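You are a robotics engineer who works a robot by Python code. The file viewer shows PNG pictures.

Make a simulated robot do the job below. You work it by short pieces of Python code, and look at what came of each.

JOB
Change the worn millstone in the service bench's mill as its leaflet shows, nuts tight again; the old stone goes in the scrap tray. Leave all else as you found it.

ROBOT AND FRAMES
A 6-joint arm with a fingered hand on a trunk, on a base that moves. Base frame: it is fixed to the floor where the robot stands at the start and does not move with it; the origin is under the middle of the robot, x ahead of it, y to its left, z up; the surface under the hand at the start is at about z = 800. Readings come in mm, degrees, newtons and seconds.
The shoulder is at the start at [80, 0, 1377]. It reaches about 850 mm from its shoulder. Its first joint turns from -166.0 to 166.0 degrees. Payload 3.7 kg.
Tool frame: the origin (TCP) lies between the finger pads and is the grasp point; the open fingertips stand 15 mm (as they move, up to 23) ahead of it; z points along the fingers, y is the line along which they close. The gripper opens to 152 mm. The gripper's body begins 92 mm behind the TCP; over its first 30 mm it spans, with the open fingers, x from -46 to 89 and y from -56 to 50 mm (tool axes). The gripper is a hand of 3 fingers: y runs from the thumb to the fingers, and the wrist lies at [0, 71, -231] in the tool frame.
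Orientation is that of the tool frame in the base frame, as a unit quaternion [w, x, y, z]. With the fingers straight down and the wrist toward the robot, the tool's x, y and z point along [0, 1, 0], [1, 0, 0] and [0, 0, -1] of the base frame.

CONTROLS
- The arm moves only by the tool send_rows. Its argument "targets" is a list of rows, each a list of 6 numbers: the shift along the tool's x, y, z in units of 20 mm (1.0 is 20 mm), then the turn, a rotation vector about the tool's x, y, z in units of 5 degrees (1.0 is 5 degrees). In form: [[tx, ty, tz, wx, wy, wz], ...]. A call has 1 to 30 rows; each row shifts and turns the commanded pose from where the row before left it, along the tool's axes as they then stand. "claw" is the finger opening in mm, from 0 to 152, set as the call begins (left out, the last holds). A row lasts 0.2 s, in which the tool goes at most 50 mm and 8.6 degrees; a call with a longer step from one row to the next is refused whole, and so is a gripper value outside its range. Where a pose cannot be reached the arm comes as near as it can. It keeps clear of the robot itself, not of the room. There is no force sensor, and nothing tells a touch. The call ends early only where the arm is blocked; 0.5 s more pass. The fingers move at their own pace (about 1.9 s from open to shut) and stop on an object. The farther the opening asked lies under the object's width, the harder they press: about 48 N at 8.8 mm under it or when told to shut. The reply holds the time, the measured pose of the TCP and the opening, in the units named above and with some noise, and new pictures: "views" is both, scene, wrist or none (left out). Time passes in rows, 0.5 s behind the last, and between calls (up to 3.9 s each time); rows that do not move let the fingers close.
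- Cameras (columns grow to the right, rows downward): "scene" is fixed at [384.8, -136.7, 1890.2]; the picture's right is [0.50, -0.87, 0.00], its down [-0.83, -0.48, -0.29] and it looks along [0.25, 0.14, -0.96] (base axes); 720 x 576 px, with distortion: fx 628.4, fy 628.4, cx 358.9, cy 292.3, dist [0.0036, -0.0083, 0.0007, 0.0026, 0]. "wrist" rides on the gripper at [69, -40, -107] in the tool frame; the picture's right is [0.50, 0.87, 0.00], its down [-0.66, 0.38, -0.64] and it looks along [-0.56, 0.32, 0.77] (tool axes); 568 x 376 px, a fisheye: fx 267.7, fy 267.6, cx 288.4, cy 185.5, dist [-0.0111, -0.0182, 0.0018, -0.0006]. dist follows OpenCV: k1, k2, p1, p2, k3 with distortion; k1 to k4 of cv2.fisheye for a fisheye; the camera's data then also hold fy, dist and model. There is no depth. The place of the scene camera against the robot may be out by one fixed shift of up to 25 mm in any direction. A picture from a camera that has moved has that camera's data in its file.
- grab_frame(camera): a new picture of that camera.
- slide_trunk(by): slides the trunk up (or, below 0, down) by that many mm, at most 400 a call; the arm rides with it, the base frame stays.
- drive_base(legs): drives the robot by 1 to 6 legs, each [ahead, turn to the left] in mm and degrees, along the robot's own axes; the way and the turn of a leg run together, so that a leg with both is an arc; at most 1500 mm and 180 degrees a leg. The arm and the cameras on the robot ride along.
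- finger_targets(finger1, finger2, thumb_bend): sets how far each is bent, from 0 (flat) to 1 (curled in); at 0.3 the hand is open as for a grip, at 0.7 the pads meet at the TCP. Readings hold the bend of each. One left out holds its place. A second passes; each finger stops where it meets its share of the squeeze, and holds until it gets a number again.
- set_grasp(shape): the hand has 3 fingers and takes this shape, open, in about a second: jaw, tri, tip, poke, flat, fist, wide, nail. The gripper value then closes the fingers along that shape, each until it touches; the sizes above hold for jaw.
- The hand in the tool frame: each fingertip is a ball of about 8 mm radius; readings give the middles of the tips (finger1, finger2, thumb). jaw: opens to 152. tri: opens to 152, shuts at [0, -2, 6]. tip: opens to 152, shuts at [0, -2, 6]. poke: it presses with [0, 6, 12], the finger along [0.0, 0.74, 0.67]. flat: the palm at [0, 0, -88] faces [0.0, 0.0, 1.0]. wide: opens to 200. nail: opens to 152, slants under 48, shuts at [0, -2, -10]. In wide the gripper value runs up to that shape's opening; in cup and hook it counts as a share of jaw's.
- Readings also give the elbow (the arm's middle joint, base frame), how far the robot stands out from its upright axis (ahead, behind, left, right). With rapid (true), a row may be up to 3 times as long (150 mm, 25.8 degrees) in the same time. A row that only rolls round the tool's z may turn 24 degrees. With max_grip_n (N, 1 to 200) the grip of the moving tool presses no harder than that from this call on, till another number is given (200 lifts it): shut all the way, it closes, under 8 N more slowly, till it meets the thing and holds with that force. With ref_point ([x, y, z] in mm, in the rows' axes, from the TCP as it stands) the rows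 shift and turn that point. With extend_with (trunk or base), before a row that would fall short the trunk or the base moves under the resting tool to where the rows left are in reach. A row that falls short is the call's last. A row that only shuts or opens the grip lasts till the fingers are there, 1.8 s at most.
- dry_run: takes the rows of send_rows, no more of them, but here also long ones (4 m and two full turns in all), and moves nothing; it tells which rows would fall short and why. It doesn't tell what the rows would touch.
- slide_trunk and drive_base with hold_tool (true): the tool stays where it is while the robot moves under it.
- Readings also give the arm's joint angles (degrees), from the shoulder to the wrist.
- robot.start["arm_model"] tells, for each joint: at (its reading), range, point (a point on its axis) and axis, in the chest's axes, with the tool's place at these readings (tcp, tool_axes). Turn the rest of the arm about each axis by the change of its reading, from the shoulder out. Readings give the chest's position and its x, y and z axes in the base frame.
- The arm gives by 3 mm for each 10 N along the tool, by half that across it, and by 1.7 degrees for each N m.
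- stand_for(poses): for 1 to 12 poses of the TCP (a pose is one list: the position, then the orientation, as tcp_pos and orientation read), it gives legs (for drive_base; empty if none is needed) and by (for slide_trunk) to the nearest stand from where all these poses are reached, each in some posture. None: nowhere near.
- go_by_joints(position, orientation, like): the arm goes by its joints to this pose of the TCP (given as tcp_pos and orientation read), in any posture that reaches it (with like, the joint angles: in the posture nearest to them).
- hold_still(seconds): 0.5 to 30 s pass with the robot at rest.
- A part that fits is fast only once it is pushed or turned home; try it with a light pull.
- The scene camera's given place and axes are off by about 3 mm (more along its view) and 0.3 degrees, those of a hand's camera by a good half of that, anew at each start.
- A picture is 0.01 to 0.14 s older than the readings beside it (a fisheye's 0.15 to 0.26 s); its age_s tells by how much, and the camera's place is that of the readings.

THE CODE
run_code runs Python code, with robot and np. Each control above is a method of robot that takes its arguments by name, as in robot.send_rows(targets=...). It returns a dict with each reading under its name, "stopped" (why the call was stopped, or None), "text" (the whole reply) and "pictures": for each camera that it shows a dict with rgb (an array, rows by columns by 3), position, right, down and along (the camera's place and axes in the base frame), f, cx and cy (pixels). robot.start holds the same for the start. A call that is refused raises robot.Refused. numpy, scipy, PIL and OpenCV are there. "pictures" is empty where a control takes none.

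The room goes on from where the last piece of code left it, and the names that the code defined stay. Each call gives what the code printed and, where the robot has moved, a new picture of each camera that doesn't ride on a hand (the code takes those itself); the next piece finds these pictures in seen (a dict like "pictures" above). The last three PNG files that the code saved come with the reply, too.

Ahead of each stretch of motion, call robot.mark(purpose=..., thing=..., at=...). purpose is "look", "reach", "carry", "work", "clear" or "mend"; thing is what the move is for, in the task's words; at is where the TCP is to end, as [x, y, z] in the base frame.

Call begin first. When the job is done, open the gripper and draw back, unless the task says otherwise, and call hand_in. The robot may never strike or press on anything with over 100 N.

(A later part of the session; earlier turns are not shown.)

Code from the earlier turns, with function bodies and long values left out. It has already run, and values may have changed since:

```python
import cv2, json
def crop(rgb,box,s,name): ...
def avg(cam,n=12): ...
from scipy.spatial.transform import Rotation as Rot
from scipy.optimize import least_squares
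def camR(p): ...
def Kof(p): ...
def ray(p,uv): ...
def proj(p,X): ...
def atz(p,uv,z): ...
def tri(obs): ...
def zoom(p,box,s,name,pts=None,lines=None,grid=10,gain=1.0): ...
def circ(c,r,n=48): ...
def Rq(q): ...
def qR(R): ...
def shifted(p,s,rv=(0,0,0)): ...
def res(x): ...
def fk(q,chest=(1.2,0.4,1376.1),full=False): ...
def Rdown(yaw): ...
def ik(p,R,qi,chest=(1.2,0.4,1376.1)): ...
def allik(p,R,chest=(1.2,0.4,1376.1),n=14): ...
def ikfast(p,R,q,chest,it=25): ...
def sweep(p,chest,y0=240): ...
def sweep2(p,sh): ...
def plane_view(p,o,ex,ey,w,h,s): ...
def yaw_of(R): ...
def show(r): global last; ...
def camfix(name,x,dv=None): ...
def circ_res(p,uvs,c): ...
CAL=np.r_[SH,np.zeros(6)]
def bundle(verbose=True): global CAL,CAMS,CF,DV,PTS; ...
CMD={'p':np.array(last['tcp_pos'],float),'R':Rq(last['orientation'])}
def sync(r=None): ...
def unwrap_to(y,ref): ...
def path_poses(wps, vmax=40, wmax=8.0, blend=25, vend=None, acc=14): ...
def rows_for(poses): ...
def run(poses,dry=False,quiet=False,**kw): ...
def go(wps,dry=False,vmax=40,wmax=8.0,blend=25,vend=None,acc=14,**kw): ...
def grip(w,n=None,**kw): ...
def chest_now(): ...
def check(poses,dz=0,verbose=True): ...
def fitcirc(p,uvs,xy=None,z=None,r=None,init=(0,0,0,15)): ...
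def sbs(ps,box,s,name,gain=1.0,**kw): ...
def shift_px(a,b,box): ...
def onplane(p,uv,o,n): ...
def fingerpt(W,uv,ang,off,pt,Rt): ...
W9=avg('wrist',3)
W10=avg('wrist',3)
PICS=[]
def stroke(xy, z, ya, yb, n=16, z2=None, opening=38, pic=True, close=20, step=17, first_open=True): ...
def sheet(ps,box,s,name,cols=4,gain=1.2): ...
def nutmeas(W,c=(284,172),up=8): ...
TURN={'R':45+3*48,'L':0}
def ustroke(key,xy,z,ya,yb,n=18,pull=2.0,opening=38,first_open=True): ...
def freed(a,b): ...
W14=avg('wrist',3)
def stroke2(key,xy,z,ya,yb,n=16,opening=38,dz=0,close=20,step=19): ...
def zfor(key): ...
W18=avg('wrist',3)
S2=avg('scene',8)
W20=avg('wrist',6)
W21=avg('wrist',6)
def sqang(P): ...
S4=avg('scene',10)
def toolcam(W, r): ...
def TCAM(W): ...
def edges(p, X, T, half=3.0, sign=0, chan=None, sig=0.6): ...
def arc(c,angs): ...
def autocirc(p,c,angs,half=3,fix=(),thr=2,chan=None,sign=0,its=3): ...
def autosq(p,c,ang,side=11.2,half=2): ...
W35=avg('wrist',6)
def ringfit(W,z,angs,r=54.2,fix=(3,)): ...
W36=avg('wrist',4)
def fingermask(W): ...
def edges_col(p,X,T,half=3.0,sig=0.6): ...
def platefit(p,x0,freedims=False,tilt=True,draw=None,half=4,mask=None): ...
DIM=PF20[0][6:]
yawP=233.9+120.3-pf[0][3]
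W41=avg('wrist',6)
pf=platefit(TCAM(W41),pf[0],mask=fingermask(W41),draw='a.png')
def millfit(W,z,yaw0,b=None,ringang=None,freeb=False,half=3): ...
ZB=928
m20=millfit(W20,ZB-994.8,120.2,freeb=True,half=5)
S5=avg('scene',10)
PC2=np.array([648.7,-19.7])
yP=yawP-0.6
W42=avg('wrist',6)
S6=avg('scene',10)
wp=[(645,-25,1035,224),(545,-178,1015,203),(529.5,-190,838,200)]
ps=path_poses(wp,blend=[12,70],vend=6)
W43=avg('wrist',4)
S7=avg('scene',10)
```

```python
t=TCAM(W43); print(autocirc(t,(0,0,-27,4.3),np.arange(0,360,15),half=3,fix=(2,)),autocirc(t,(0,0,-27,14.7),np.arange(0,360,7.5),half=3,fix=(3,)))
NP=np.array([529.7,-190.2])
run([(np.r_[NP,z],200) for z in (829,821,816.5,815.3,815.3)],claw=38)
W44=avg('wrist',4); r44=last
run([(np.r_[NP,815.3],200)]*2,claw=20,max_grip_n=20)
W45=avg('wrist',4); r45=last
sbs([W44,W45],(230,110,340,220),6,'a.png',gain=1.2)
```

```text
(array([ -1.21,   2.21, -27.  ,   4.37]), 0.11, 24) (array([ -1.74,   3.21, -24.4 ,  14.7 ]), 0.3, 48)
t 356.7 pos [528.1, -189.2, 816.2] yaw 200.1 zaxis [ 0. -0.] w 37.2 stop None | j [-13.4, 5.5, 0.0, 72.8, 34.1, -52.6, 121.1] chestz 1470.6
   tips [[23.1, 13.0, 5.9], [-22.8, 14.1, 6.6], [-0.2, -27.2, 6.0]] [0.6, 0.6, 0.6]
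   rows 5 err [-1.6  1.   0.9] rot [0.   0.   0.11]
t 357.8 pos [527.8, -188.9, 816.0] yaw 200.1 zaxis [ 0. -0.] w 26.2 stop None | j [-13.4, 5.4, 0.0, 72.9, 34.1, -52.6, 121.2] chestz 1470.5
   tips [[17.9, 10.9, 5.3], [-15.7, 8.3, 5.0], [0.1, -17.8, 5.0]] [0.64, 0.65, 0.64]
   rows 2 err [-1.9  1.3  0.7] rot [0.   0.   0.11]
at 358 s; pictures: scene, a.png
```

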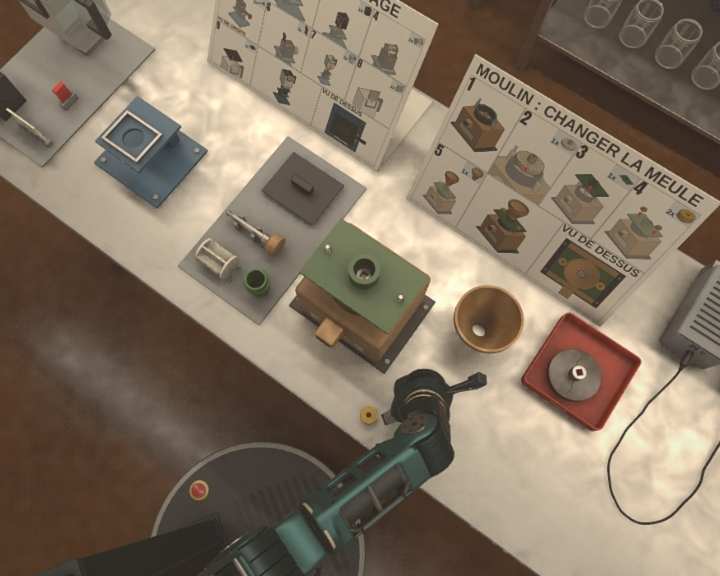

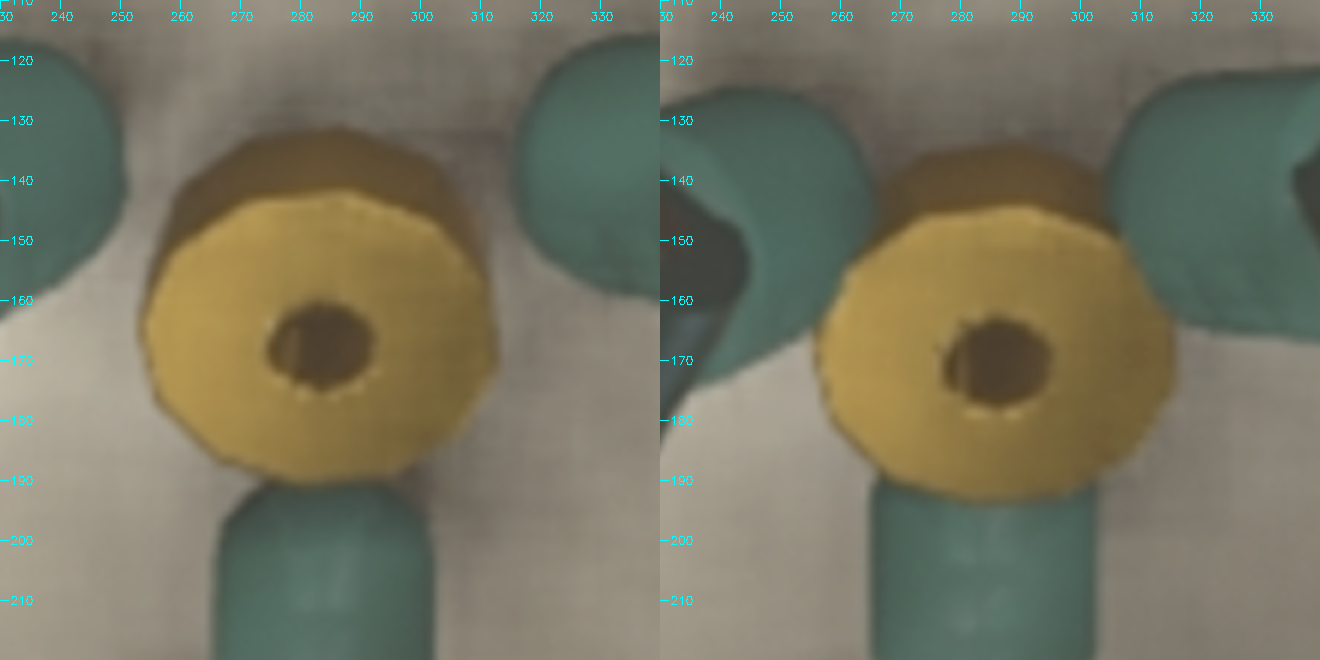

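```python
robot.mark(purpose='carry',thing='right nut',at=[641.5,-87.3,992])
wp=[(535,-185,1010,205),(641.3,-87.3,1046,238)]
ps=path_poses(wp,blend=[80],vend=6,vmax=36,acc=10); ps+=[ps[-1]]*2
o=check(ps,verbose=False); print(max(e for q,e in o),[np.round(p[0]).tolist() for p in ps])
run(ps)
W46=avg('wrist',6); r46=last
zoom(W46,(220,80,350,210),8,'a.png',gain=1.2)
```

```text
0.014821106409767467 [[530.0, -190.0, 825.0], [531.0, -189.0, 845.0], [531.0, -189.0, 875.0], [532.0, -188.0, 911.0], [534.0, -186.0, 947.0], [542.0, -179.0, 981.0], [558.0, -164.0, 1009.0], [581.0, -142.0, 1025.0], [607.0, -119.0, 1034.0], [626.0, -102.0, 1041.0], [637.0, -91.0, 1045.0], [641.0, -87.0, 1046.0], [641.0, -87.0, 1046.0], [641.0, -87.0, 1046.0]]
t 361.1 pos [640.4, -86.0, 1046.9] yaw 237.8 zaxis [0.25 0.05] w 26.2 stop None | j [-29.2, 26.9, 0.0, 91.7, 36.5, -97.7, 125.8] chestz 1470.5
   tips [[17.9, 10.9, 5.3], [-15.7, 8.3, 5.0], [0.1, -17.8, 5.0]] [0.64, 0.65, 0.64]
   rows 14 err [-0.9  1.3  0.9] rot [ 0.05 -0.25 -0.16]
at 361 s; pictures: scene, a.png
```

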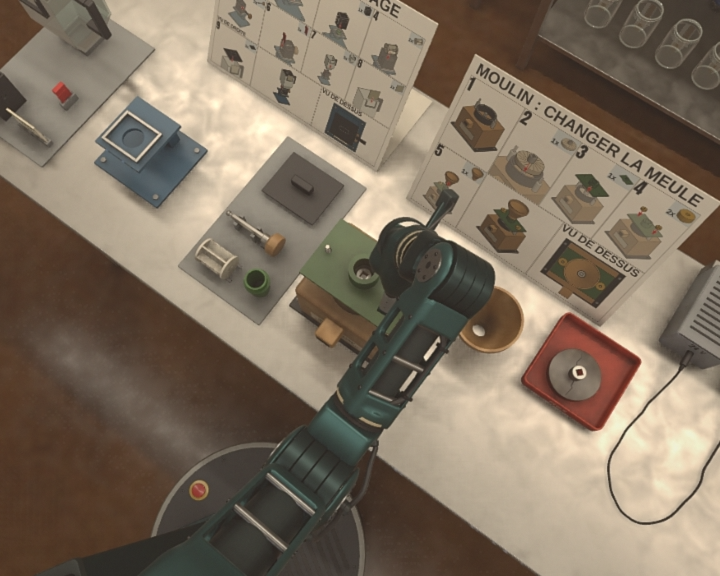

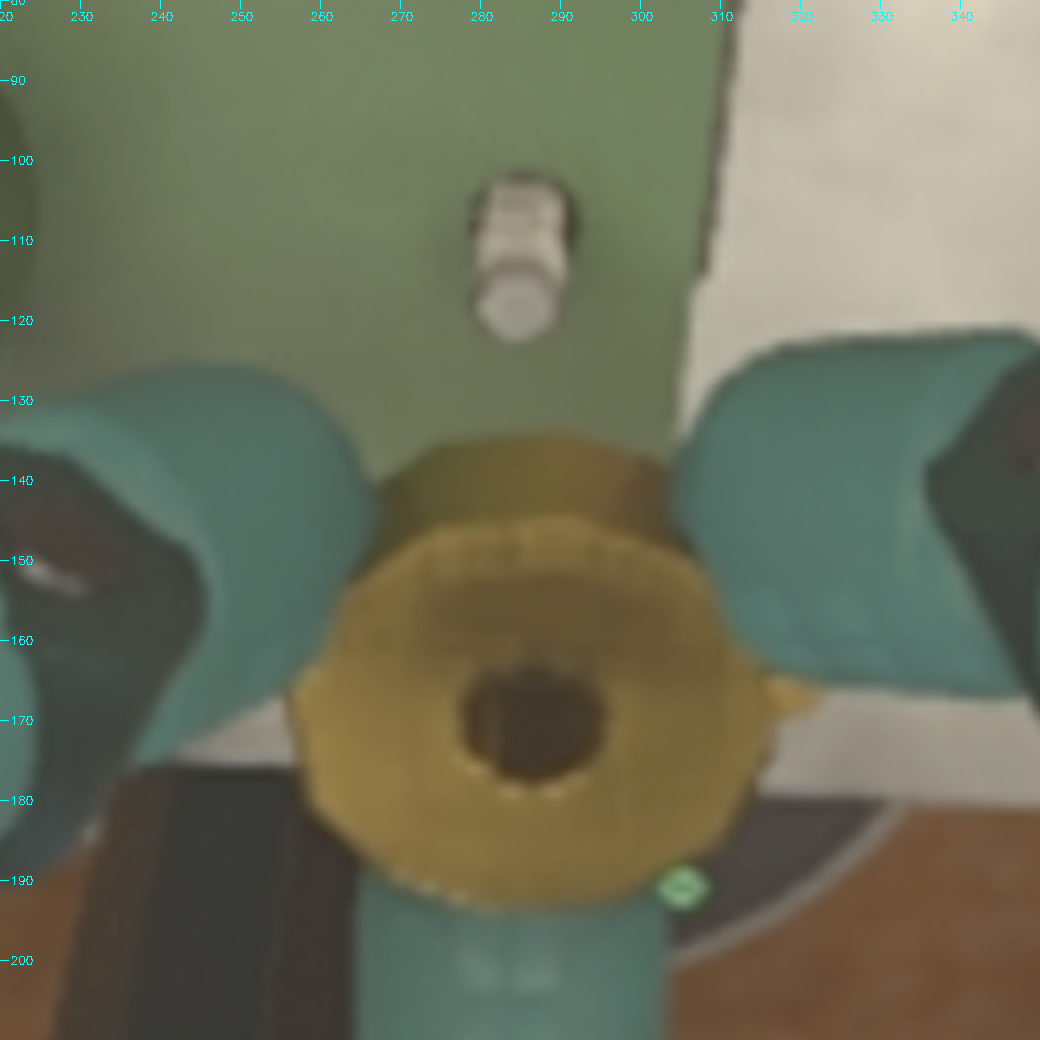

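```python
def autocirc2(p,c,angs,half=3,fix=(),thr=4,its=4):
    c=np.array(c,float)
    for it in range(its):
        X,T=arc(c,angs); E,s=edges_col(p,X,T,half if it<2 else min(half,1.8)); E=E[s>thr]
        fr=[i for i in range(4) if i not in fix]
        def mk(x): d=c.copy(); d[fr]=x; return d
        so=least_squares(lambda x:circ_res(p,E,mk(x)),c[fr],loss='soft_l1',f_scale=0.4); c=mk(so.x)
    return c,round(float(np.median(np.abs(so.fun))),2),len(E)
NA=np.r_[np.arange(80,161,4),np.arange(205,268,4),np.arange(332,396,4)]
def nutfit(W,z=0,xy=(0,0)):
    t=TCAM(W); a=autocirc2(t,(xy[0],xy[1],z,14.6),NA,half=4,fix=(3,)); b=autocirc2(t,(xy[0],xy[1],z,14.6),NA,half=4,fix=(2,))
    return a,b
for nm,W,z in [('W9',W9,-2),('W10',W10,-1.6),('W44',W44,-0.2),('W45',W45,-0.2),('W46',W46,-0.2)]: print(nm,nutfit(W,z))
t=TCAM(W46)
print('stud',atz(t,(284.5,118.3),-58.9),'bore',autocirc2(t,(1,0.5,-0.2,4.3),np.arange(0,360,15),half=2,fix=(2,)))
print('plate hole',atz(t,(285.4,108),971-1046.9))
zoom(t,(220,80,350,210),8,'a.png',gain=1.2,lines=[circ((1,0.8,-0.2),14.6),circ((1,0.8,-16.5),14.6)])
```

```text
W9 ((array([-0.79,  0.39, -0.12, 14.6 ]), 0.2, 53), (array([-0.13, -0.86, -2.  , 14.86]), 0.2, 53))
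W10 ((array([-0.35,  1.38,  1.37, 14.6 ]), 0.21, 53), (array([ 0.72, -0.59, -1.6 , 15.02]), 0.21, 53))
W44 ((array([-1.73,  2.52,  0.59, 14.6 ]), 0.4, 53), (array([-1.46,  2.  , -0.2 , 14.71]), 0.4, 53))
W45 ((array([-0.69,  3.55,  3.33, 14.6 ]), 0.29, 53), (array([ 0.59,  1.24, -0.2 , 15.1 ]), 0.29, 53))
W46 ((array([-0.37,  3.75,  3.33, 14.6 ]), 0.28, 53), (array([ 0.93,  1.45, -0.2 , 15.1 ]), 0.28, 53))
stud [ -0.86   0.94 -58.9 ] bore (array([ 0.94,  1.51, -0.2 ,  4.48]), 0.15, 24)
plate hole [ -0.67   1.43 -75.9 ]
at 361 s; pictures: a.png
```

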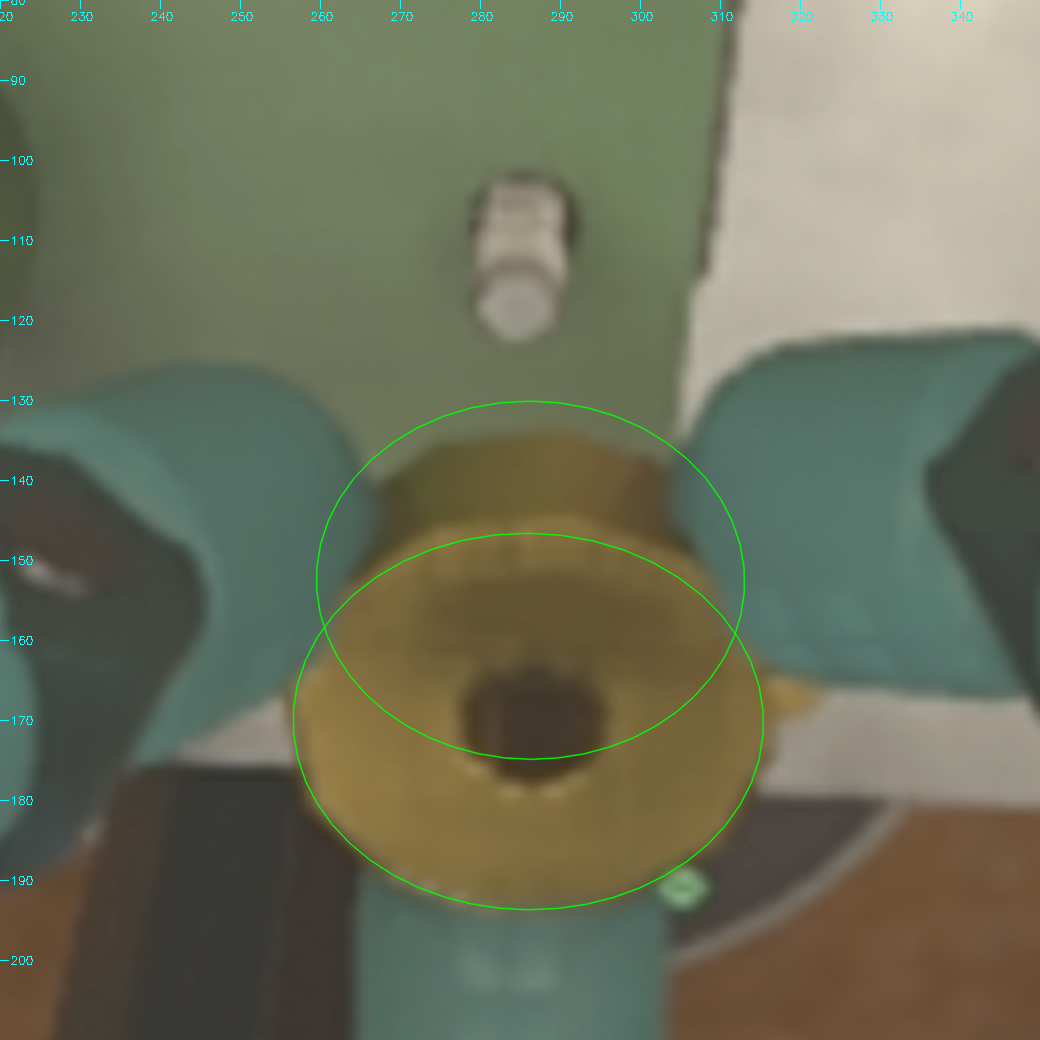

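```python
NI=np.array([641.8,-85.6])
run([(np.r_[NI,z],238) for z in (1036,1021,1010,1005,1002,999,997)])
W47=avg('wrist',4); r47=last
ok=last['tcp_pos'][2]<1000
if ok:
    run([(np.r_[NI,z],238) for z in (994,991,989,989)])
W48=avg('wrist',4); r48=last
sbs([W46,W47,W48],(245,120,325,205),5.5,'a.png',gain=1.3)
print(nutfit(W47),nutfit(W48))
```

```text
t 363.0 pos [640.9, -85.0, 1002.6] yaw 237.8 zaxis [0.5  0.09] w 26.1 stop None | j [-29.5, 25.0, 0.0, 84.9, 36.0, -90.4, 120.8] chestz 1470.7
   tips [[17.9, 10.9, 5.3], [-15.7, 8.3, 5.0], [0.1, -17.8, 5.0]] [0.64, 0.65, 0.64]
   rows 7 err [-0.9  0.6  5.6] rot [ 0.09 -0.5  -0.16]
((array([-0.27,  4.03,  3.75, 14.6 ]), 0.3, 51), (array([ 1.12,  1.58,  0.  , 15.14]), 0.3, 51)) ((array([-0.27,  4.05,  3.77, 14.6 ]), 0.31, 51), (array([ 1.12,  1.59,  0.  , 15.14]), 0.31, 51))
at 363 s; pictures: scene, a.png
```

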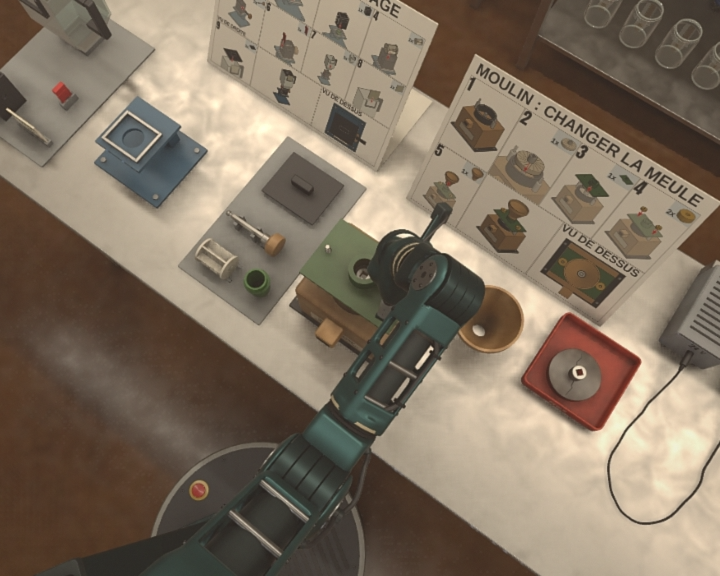

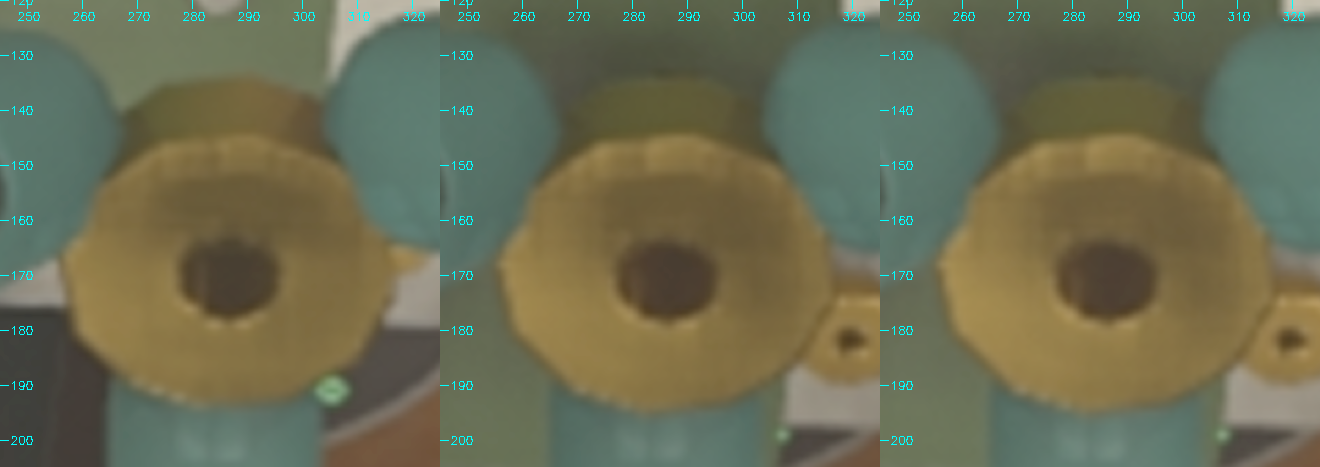

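```python
def nut6(W,x0,free=(0,1,2,3,4,5),draw=None):
    p=TCAM(W); x=np.array(x0,float) # cx,cy,ztop,phase,tx,ty,R,h,rb
    fm=fingermask2(W)
    def geom(x):
        R=Rot.from_euler('xy',[x[4],x[5]],degrees=True).as_matrix(); X=[];T=[]
        for k in range(12):
            a0=np.radians(x[3]+30*k); a1=a0+np.pi/6; A=x[6]*np.array([np.cos(a0),np.sin(a0),0]); B=x[6]*np.array([np.cos(a1),np.sin(a1),0]); t=(B-A)/np.linalg.norm(B-A)
            for u in (.2,.35,.5,.65,.8): X.append(A+u*(B-A)); T.append(t)
        for k in range(12):
            a0=np.radians(x[3]+30*k); a1=a0+np.pi/6; A=x[6]*np.array([np.cos(a0),np.sin(a0),0]); B=x[6]*np.array([np.cos(a1),np.sin(a1),0]); t=(B-A)/np.linalg.norm(B-A)
            for u in (.2,.35,.5,.65,.8): X.append(A+u*(B-A)-[0,0,x[7]]); T.append(t)
        for a in np.radians(np.arange(0,360,20)): X.append([x[8]*np.cos(a),x[8]*np.sin(a),0]); T.append([-np.sin(a),np.cos(a),0])
        return np.array(X)@R.T+x[:3],np.array(T)@R.T
    fr=list(free)
    for it in range(6):
        X,T=geom(x); q=proj(p,X); E,s=edges_col(p,X,T,2.5 if it<3 else 1.5)
        ang=np.degrees(np.arctan2(X[:,1]-x[1],X[:,0]-x[0])); d=np.abs((ang-120+180)%360-180)
        ok=s>2.5; ok[60:120]&=d[60:120]<38
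        ok[:60]&=~((d[:60]>42)&(d[:60]<82)&bool(fm))
        def f(y):
            z=x.copy(); z[fr]=y; X,T=geom(z); q=proj(p,X); t=proj(p,X+0.1*T)-q; t/=np.linalg.norm(t,axis=1)[:,None]; e=E-q
            return (e[:,0]*t[:,1]-e[:,1]*t[:,0])[ok]
        so=least_squares(f,x[fr],loss='soft_l1',f_scale=0.3); x[fr]=so.x
    if draw: zoom(p,(245,120,325,205),11,draw,pts=geom(x)[0][ok],gain=1.3)
    return x,round(float(np.mean(np.abs(so.fun))),2),int(ok.sum())
def fingermask2(W): return True
def nutbest(W,x0,free=(0,1,2,3,4,5),draw=None):
    o=[nut6(W,np.r_[x0[:3],ph,x0[4:]],free) for ph in (0,10,20)]; b=min(o,key=lambda v:v[1])
    return nut6(W,b[0],free,draw) if draw else b
c9=nutbest(W9,np.array([0,-1,-2.2,0,0,0,15.1,12,4.45]),free=(0,1,3,6,7,8)); print('W9',c9)
ND=c9[0][6:]
for nm,W,xy,z in [('W9',W9,(0,-1),-2),('W10',W10,(0.7,-.5),-1.5),('W44',W44,(-1.2,1.5),-1),('W45',W45,(0.5,1.3),0),('W46',W46,(0.8,1.5),0),('W48',W48,(1,1.6),0)]:
    print(nm,nutbest(W,np.r_[xy,z,0,0,0,ND],draw='a.png' if nm=='W48' else None))
sbs([W46,W48],(20,0,420,260),1.75,'b.png',gain=1.2)
```

```text
W9 (array([ -0.12,  -1.05,  -2.2 , -10.51,   0.  ,   0.  ,  15.25,  11.09,   3.02]), 0.19, 78)
W9 (array([ -0.13,  -1.06,  -2.21, -10.24,   0.05,  -0.22,  15.25,  11.09,   3.02]), 0.18, 78)
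W10 (array([  0.34,  -0.05,  -0.75, -10.63,   0.24,   0.14,  15.25,  11.09,   3.02]), 0.22, 75)
W44 (array([-0.7 ,  0.98, -1.94, -8.05, -1.55,  2.18, 15.25, 11.09,  3.02]), 0.23, 59)
W45 (array([ 0.56,  1.6 ,  0.39, 21.58, -2.66,  1.74, 15.25, 11.09,  3.02]), 0.3, 59)
W46 (array([ 1.07,  1.37, -0.28, -5.54, -2.5 ,  0.12, 15.25, 11.09,  3.02]), 0.26, 58)
W48 (array([ 0.84,  1.51,  0.27, -9.21, -1.86, -2.67, 15.25, 11.09,  3.02]), 0.34, 60)
at 363 s; pictures: a.png, b.png
```

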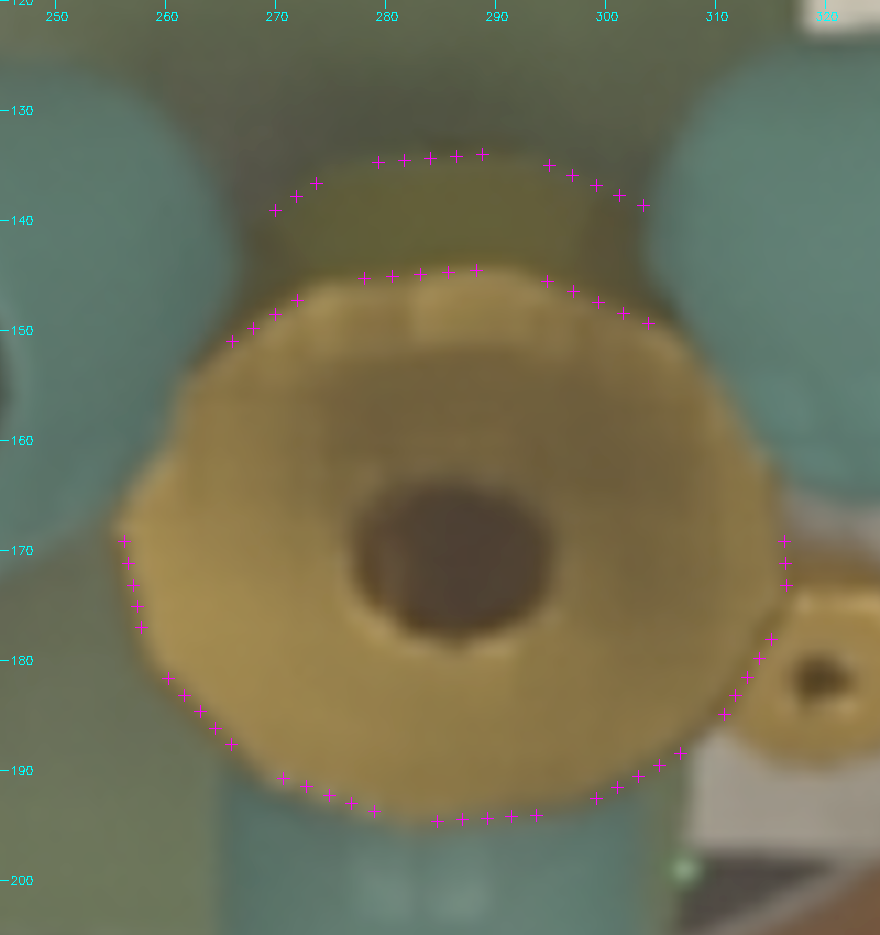

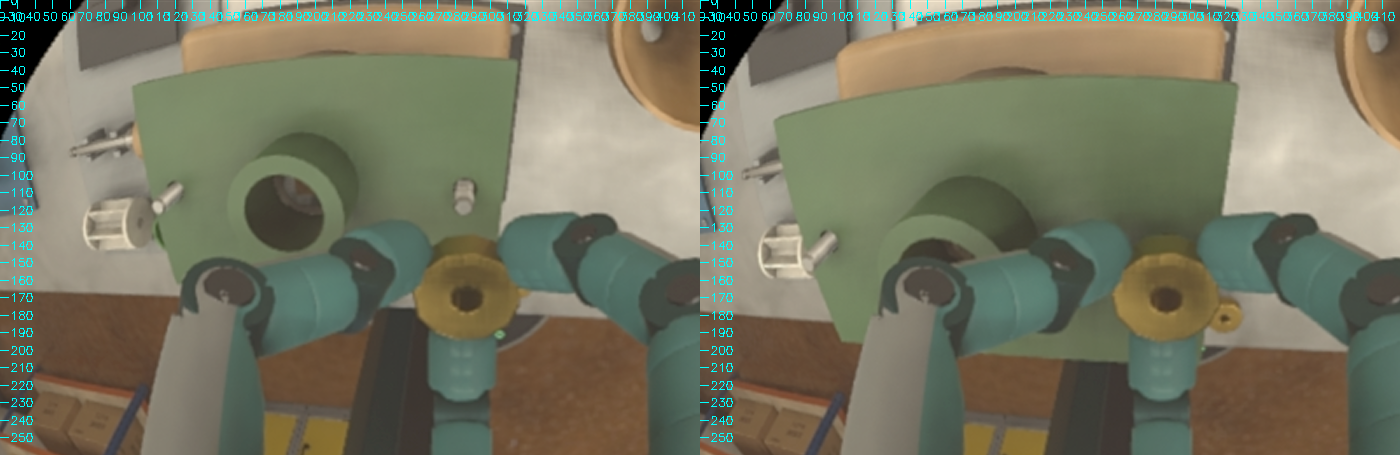

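```python
def fmask3(W):
    im=cv2.GaussianBlur(W['rgb'],(0,0),1).astype(float); R,G,B=im[...,0],im[...,1],im[...,2]
    m=((B>R+2)&(G>R+5)); m=cv2.morphologyEx(m.astype(np.uint8),cv2.MORPH_CLOSE,np.ones((15,15),np.uint8))
    m=cv2.dilate(m,np.ones((9,9),np.uint8))>0
    m[145:,90:175]=True; m[145:,385:480]=True; m[130:198,253:320]=True
    return m
def rot2(v,a):
    a=np.radians(a); return np.array([v[0]*np.cos(a)-v[1]*np.sin(a),v[0]*np.sin(a)+v[1]*np.cos(a)])
def plate_in(W,r,draw=None,tilt=False):
    yw=yaw_of(Rq(r['orientation'])); tp=np.array(r['tcp_pos'])
    xy=rot2(np.array([648.6,-19.5])-tp[:2],-yw)
    x0=np.r_[xy,969.5-tp[2],354.1-yw,0,0,DIM]
    p=TCAM(W); f=platefit(p,x0,mask=fmask3(W),half=6,tilt=tilt); f=platefit(p,f[0],mask=fmask3(W),half=3,tilt=tilt,draw=draw); return f
def platemat(x): return Rot.from_euler('xy',[x[4],x[5]],degrees=True).as_matrix()@Rot.from_euler('z',x[3],degrees=True).as_matrix()
for tilt in (False,True):
    f46=plate_in(W46,r46,draw='a.png',tilt=tilt); f48=plate_in(W48,r48,draw='b.png',tilt=tilt); print(f46,f48)
    zs=f46[0][2]+17.3
    s=atz(TCAM(W46),(284.5,118.3),zs); sp=platemat(f46[0]).T@(s-f46[0][:3]); print(s,sp,platemat(f48[0])@sp+f48[0][:3])
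```

```text
(array([-62.83, -30.33, -78.91, 116.17,   0.  ,   0.  ,  57.15,  87.39,  16.99,  29.7 ]), 0.21, 95) (array([-61.02, -31.11, -33.89, 116.25,   0.  ,   0.  ,  57.15,  87.39,  16.99,  29.7 ]), 0.11, 73)
[ -0.25  -0.2  -61.61] [ -0.57 -69.45  17.3 ] [  1.52  -0.9  -16.59]
(array([-62.64, -30.26, -78.42, 116.24,  -0.4 ,  -0.43,  57.15,  87.39,  16.99,  29.7 ]), 0.13, 93) (array([-60.91, -31.14, -33.9 , 116.27,  -0.53,  -0.11,  57.15,  87.39,  16.99,  29.7 ]), 0.1, 74)
[ -0.36   0.   -61.12] [ -0.56 -69.31  17.04] [  1.45  -0.81 -17.03]
at 363 s; pictures: a.png, b.png
```

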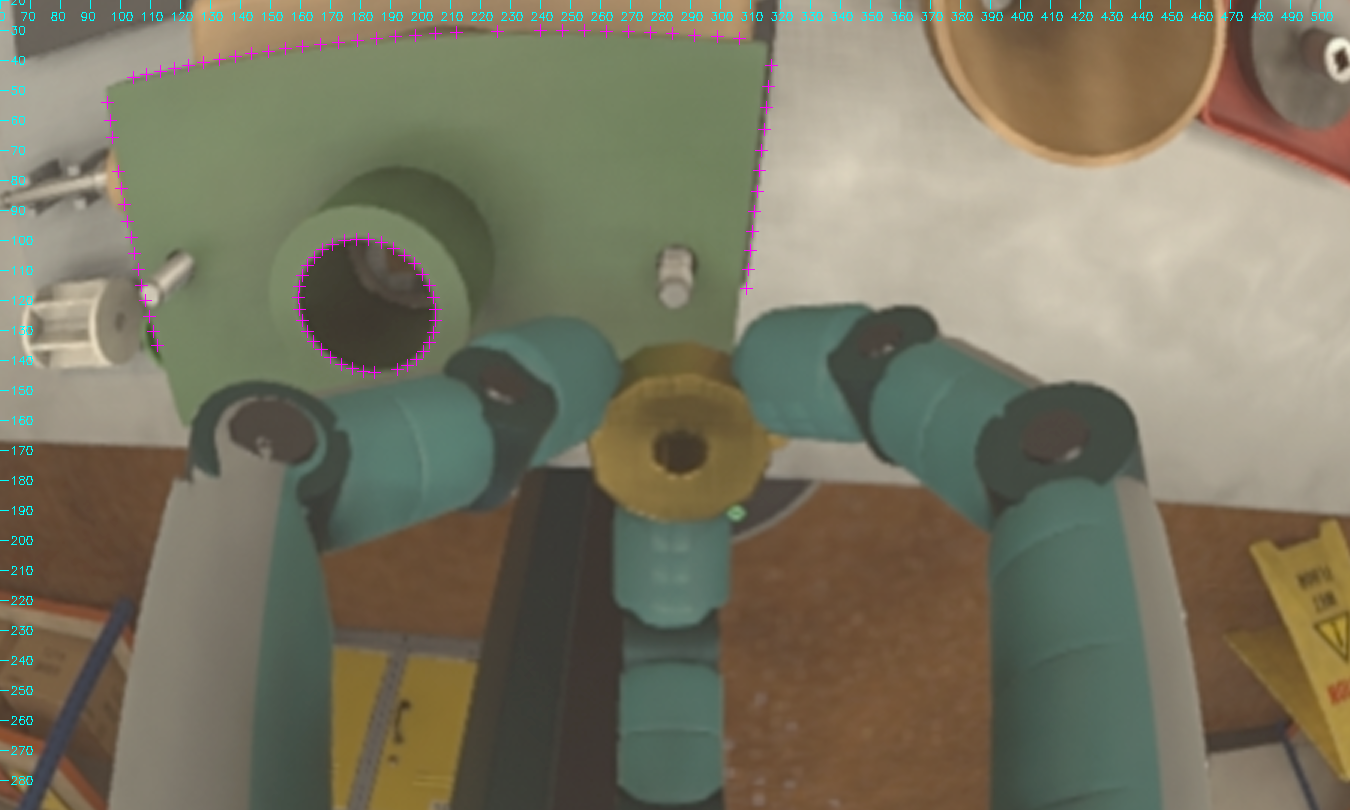

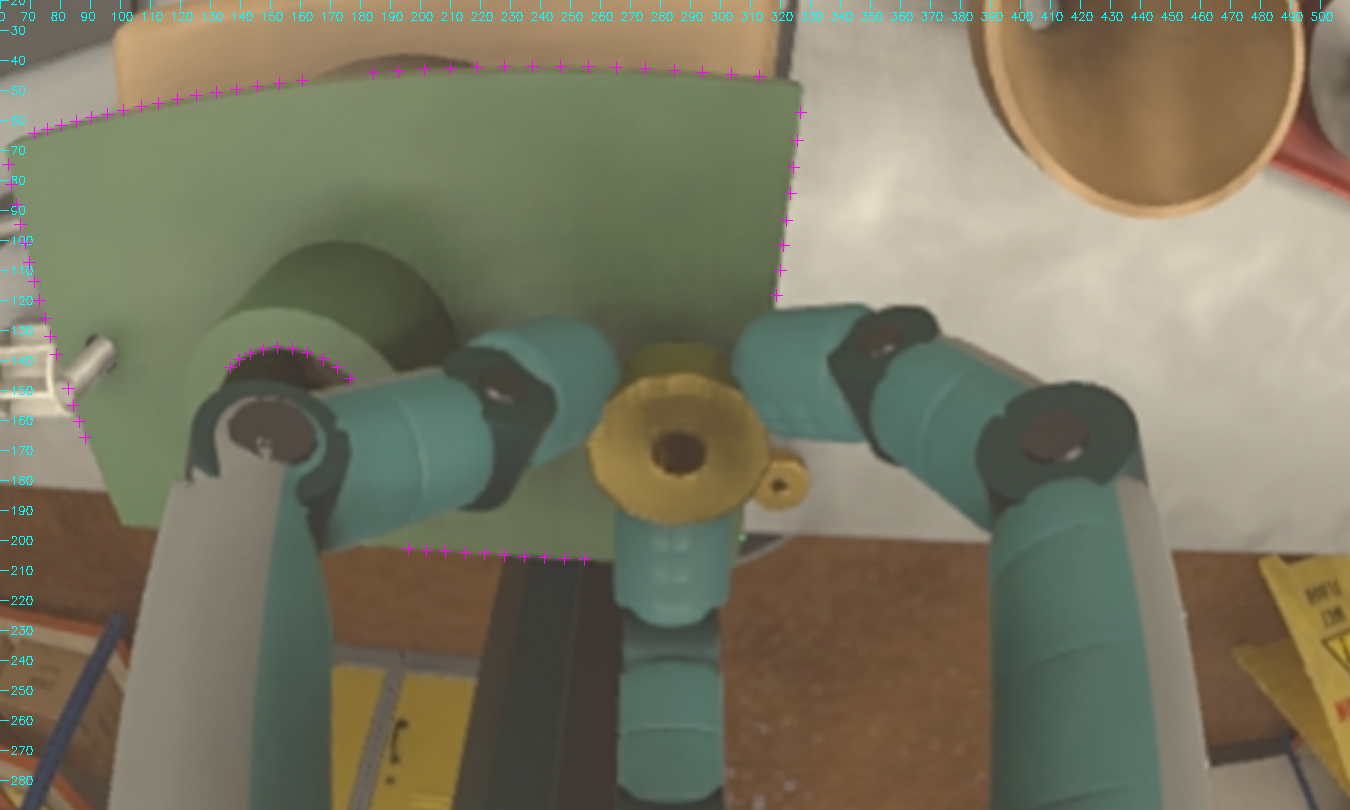

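```python
robot.mark(purpose='mend',thing='right nut',at=[641.2,-85.1,992])
NI=np.array([641.2,-85.1])
ps=[(np.r_[NI,1000.3],238)]+[(np.r_[NI+1.2*np.array([np.cos(a),np.sin(a)]),999.8],238) for a in np.radians(np.arange(140,140+361,60))]+[(np.r_[NI,999],238),(np.r_[NI,997],238),(np.r_[NI,997],238)]
run(ps)
W49=avg('wrist',4); r49=last
def studin(W,r,sp):
    f=plate_in(W,r); s=platemat(f[0])@sp+f[0][:3]; c=TCAM(W)['position']; return c+(s-c)/1.02,f[1]
SPR=np.array([-0.57,-69.4,17.3])
print(studin(W48,r48,SPR),studin(W49,r49,SPR),nutbest(W49,np.r_[1,1.5,0,0,0,0,ND]))
sbs([W48,W49],(245,120,325,205),7,'a.png',gain=1.3)
```

```text
t 365.7 pos [639.6, -84.0, 999.4] yaw 237.7 zaxis [0.14 0.08] w 26.0 stop None | j [-29.5, 24.6, 0.0, 84.7, 35.9, -90.1, 120.6] chestz 1470.0
   tips [[17.9, 10.9, 5.3], [-15.7, 8.3, 5.0], [0.1, -17.8, 5.0]] [0.64, 0.65, 0.64]
   rows 11 err [-1.6  1.1  2.4] rot [ 0.08 -0.14 -0.27]
(array([  0.7 ,   0.48, -14.2 ]), 0.11) (array([ 0.09,  1.73, -9.47]), 0.11) (array([ 0.91,  1.6 ,  0.  , -7.29, -0.66, -0.65, 15.25, 11.09,  3.02]), 0.31, 58)
at 366 s; pictures: scene, a.png
```

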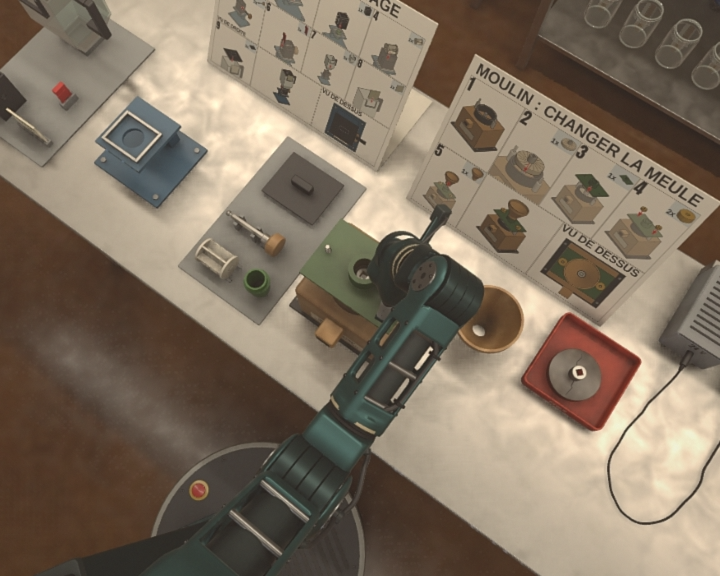

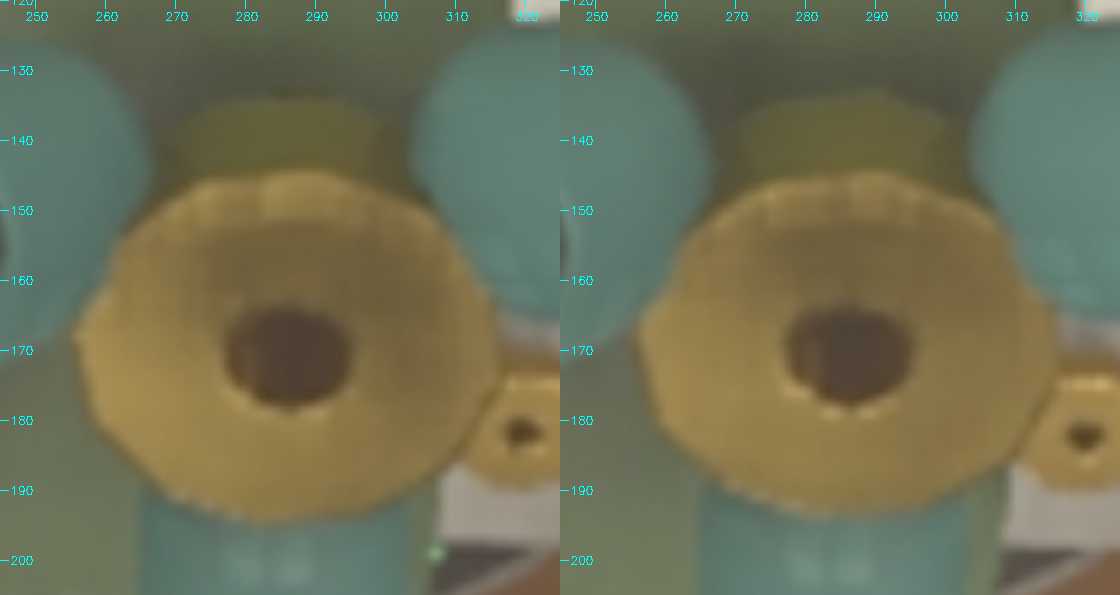

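```python
robot.mark(purpose='work',thing='right nut',at=[642.3,-86.4,988])
STR=np.array([642.3,-86.4]); off=np.array([0.8,1.6])
def about(stud,off,z,y): return (np.r_[stud-rot2(off,y),z],y)
run([about(STR,off,z,238) for z in (994,991,989,989)])
W50=avg('wrist',3); r50=last; print(studin(W50,r50,SPR))
run([about(STR,off,989,y) for y in np.linspace(238,188.5,7)[1:]])
W51=avg('wrist',3); r51=last
TURN['R2']=-49.5
sbs([W49,W50,W51],(245,120,325,205),5.5,'a.png',gain=1.3)
```

```text
t 367.0 pos [640.6, -85.0, 990.7] yaw 237.7 zaxis [ 0.22 -0.06] w 26.2 stop None | j [-29.6, 24.5, 0.0, 83.6, 35.8, -89.0, 119.8] chestz 1469.9
   tips [[17.9, 10.9, 5.3], [-15.7, 8.3, 5.0], [0.1, -17.8, 5.0]] [0.64, 0.65, 0.64]
   rows 4 err [-0.77 -0.13  1.7 ] rot [-0.06 -0.22 -0.27]
(array([-0.38,  1.63, -3.33]), 0.1)
t 368.8 pos [642.2, -85.4, 992.6] yaw 188.4 zaxis [0.16 0.01] w 25.8 stop None | j [-35.9, 18.7, 0.0, 92.9, 6.7, -72.1, 170.3] chestz 1469.9
   tips [[17.9, 10.9, 5.3], [-15.7, 8.3, 5.0], [0.1, -17.8, 5.0]] [0.64, 0.65, 0.64]
   rows 6 err [-0.65 -0.7   3.6 ] rot [ 0.01 -0.16 -0.06]
at 369 s; pictures: scene, a.png
```

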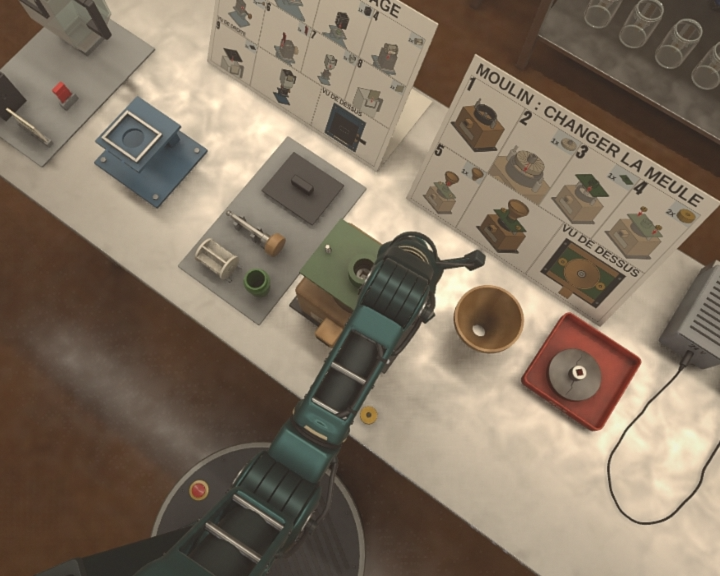

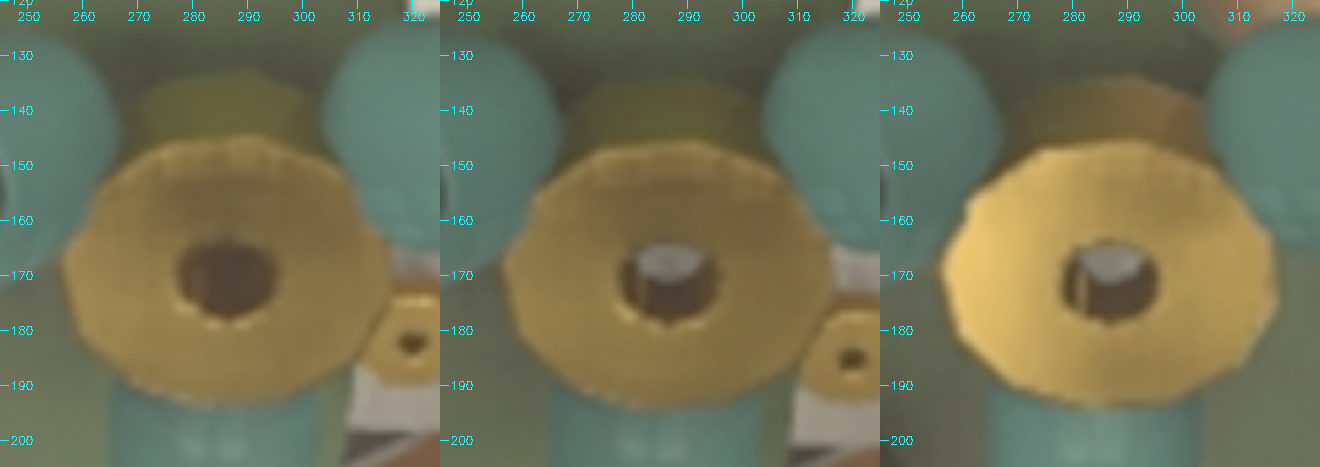

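```python
def cstroke(key,xy,z,ya,yb,n=16,push=0,opening=38,close=20,step=18,hold=0):
    P=np.r_[xy,z]
    y0=unwrap_to(yaw_of(CMD['R']),250); k=int(np.ceil(abs(ya-y0)/20))
    run([(P,y0)]+[(P,y0+(ya-y0)*(i+1)/k) for i in range(k)],claw=opening,quiet=True)
    Wa=avg('wrist',2); ra=last
    if push:
        Q=P-[0,0,push]; y1=ya-8; k=int(np.ceil(abs(yb-y1)/step)); ps=[(Q,y1)]+[(Q,y1+(yb-y1)*(i+1)/k) for i in range(k)]
    else:
        k=int(np.ceil(abs(yb-ya)/step)); ps=[(P,ya+(yb-ya)*(i+1)/k) for i in range(k)]
    run([(P,ya)]*2+ps+[ps[-1]]*hold,claw=close,max_grip_n=n,quiet=True)
    Wb=avg('wrist',2); PICS.append((Wa,ra,Wb,last)); TURN[key]+=yb-ya
    a=nutmeas(Wa); b=nutmeas(Wb); lag=unwrap_to(yaw_of(Rq(last['orientation'])),yb)-yb
    print('t',last['time'],'turn',TURN[key],'err',np.array(last['tcp_pos'])-CMD['p'],'lag %.1f'%lag,'w',last['width'],'| open',a[0],round(a[1]),round(a[2],2),'| shut',b[0],round(b[1]),round(b[2],2))
    return a,b,lag
NRc=np.array([642.2,-86.9])
def zc(key): return 991.3+TURN[key]/360
for i in range(6): cstroke('R2',NRc,zc('R2'),240,187.5,push=1.5 if i<4 else 0)
sheet([p[0] for p in PICS[-4:]]+[p[2] for p in PICS[-4:]],(245,125,325,205),4.5,'a.png',cols=4)
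```

```text
t 372.3 turn -102.0 err [0.3  0.4  1.54] lag -0.2 w 27.4 | open [284.89 167.89] 73 26.14 | shut [285.65 170.59] 68 25.45
t 376.2 turn -154.5 err [-1.1   0.4   2.08] lag -0.4 w 28.2 | open [284.19 168.89] 72 25.73 | shut [283.4  170.47] 67 25.07
t 379.9 turn -207.0 err [-0.3   1.1   2.33] lag -0.0 w 26.8 | open [284.94 169.1 ] 72 25.89 | shut [284.87 169.58] 69 25.03
t 383.7 turn -259.5 err [-0.6  -0.6   1.08] lag -0.1 w 27.9 | open [286.07 168.79] 74 25.5 | shut [283.09 170.73] 71 25.09
t 387.3 turn -312.0 err [-1.3   0.2   1.32] lag -0.3 w 26.6 | open [284.37 169.92] 77 25.34 | shut [283.29 170.42] 71 24.69
t 391.6 turn -364.5 err [0.1  0.4  0.77] lag -0.2 w 25.3 | open [285.53 169.34] 78 25.35 | shut [284.51 171.19] 76 24.68
at 392 s; pictures: scene, a.png
```

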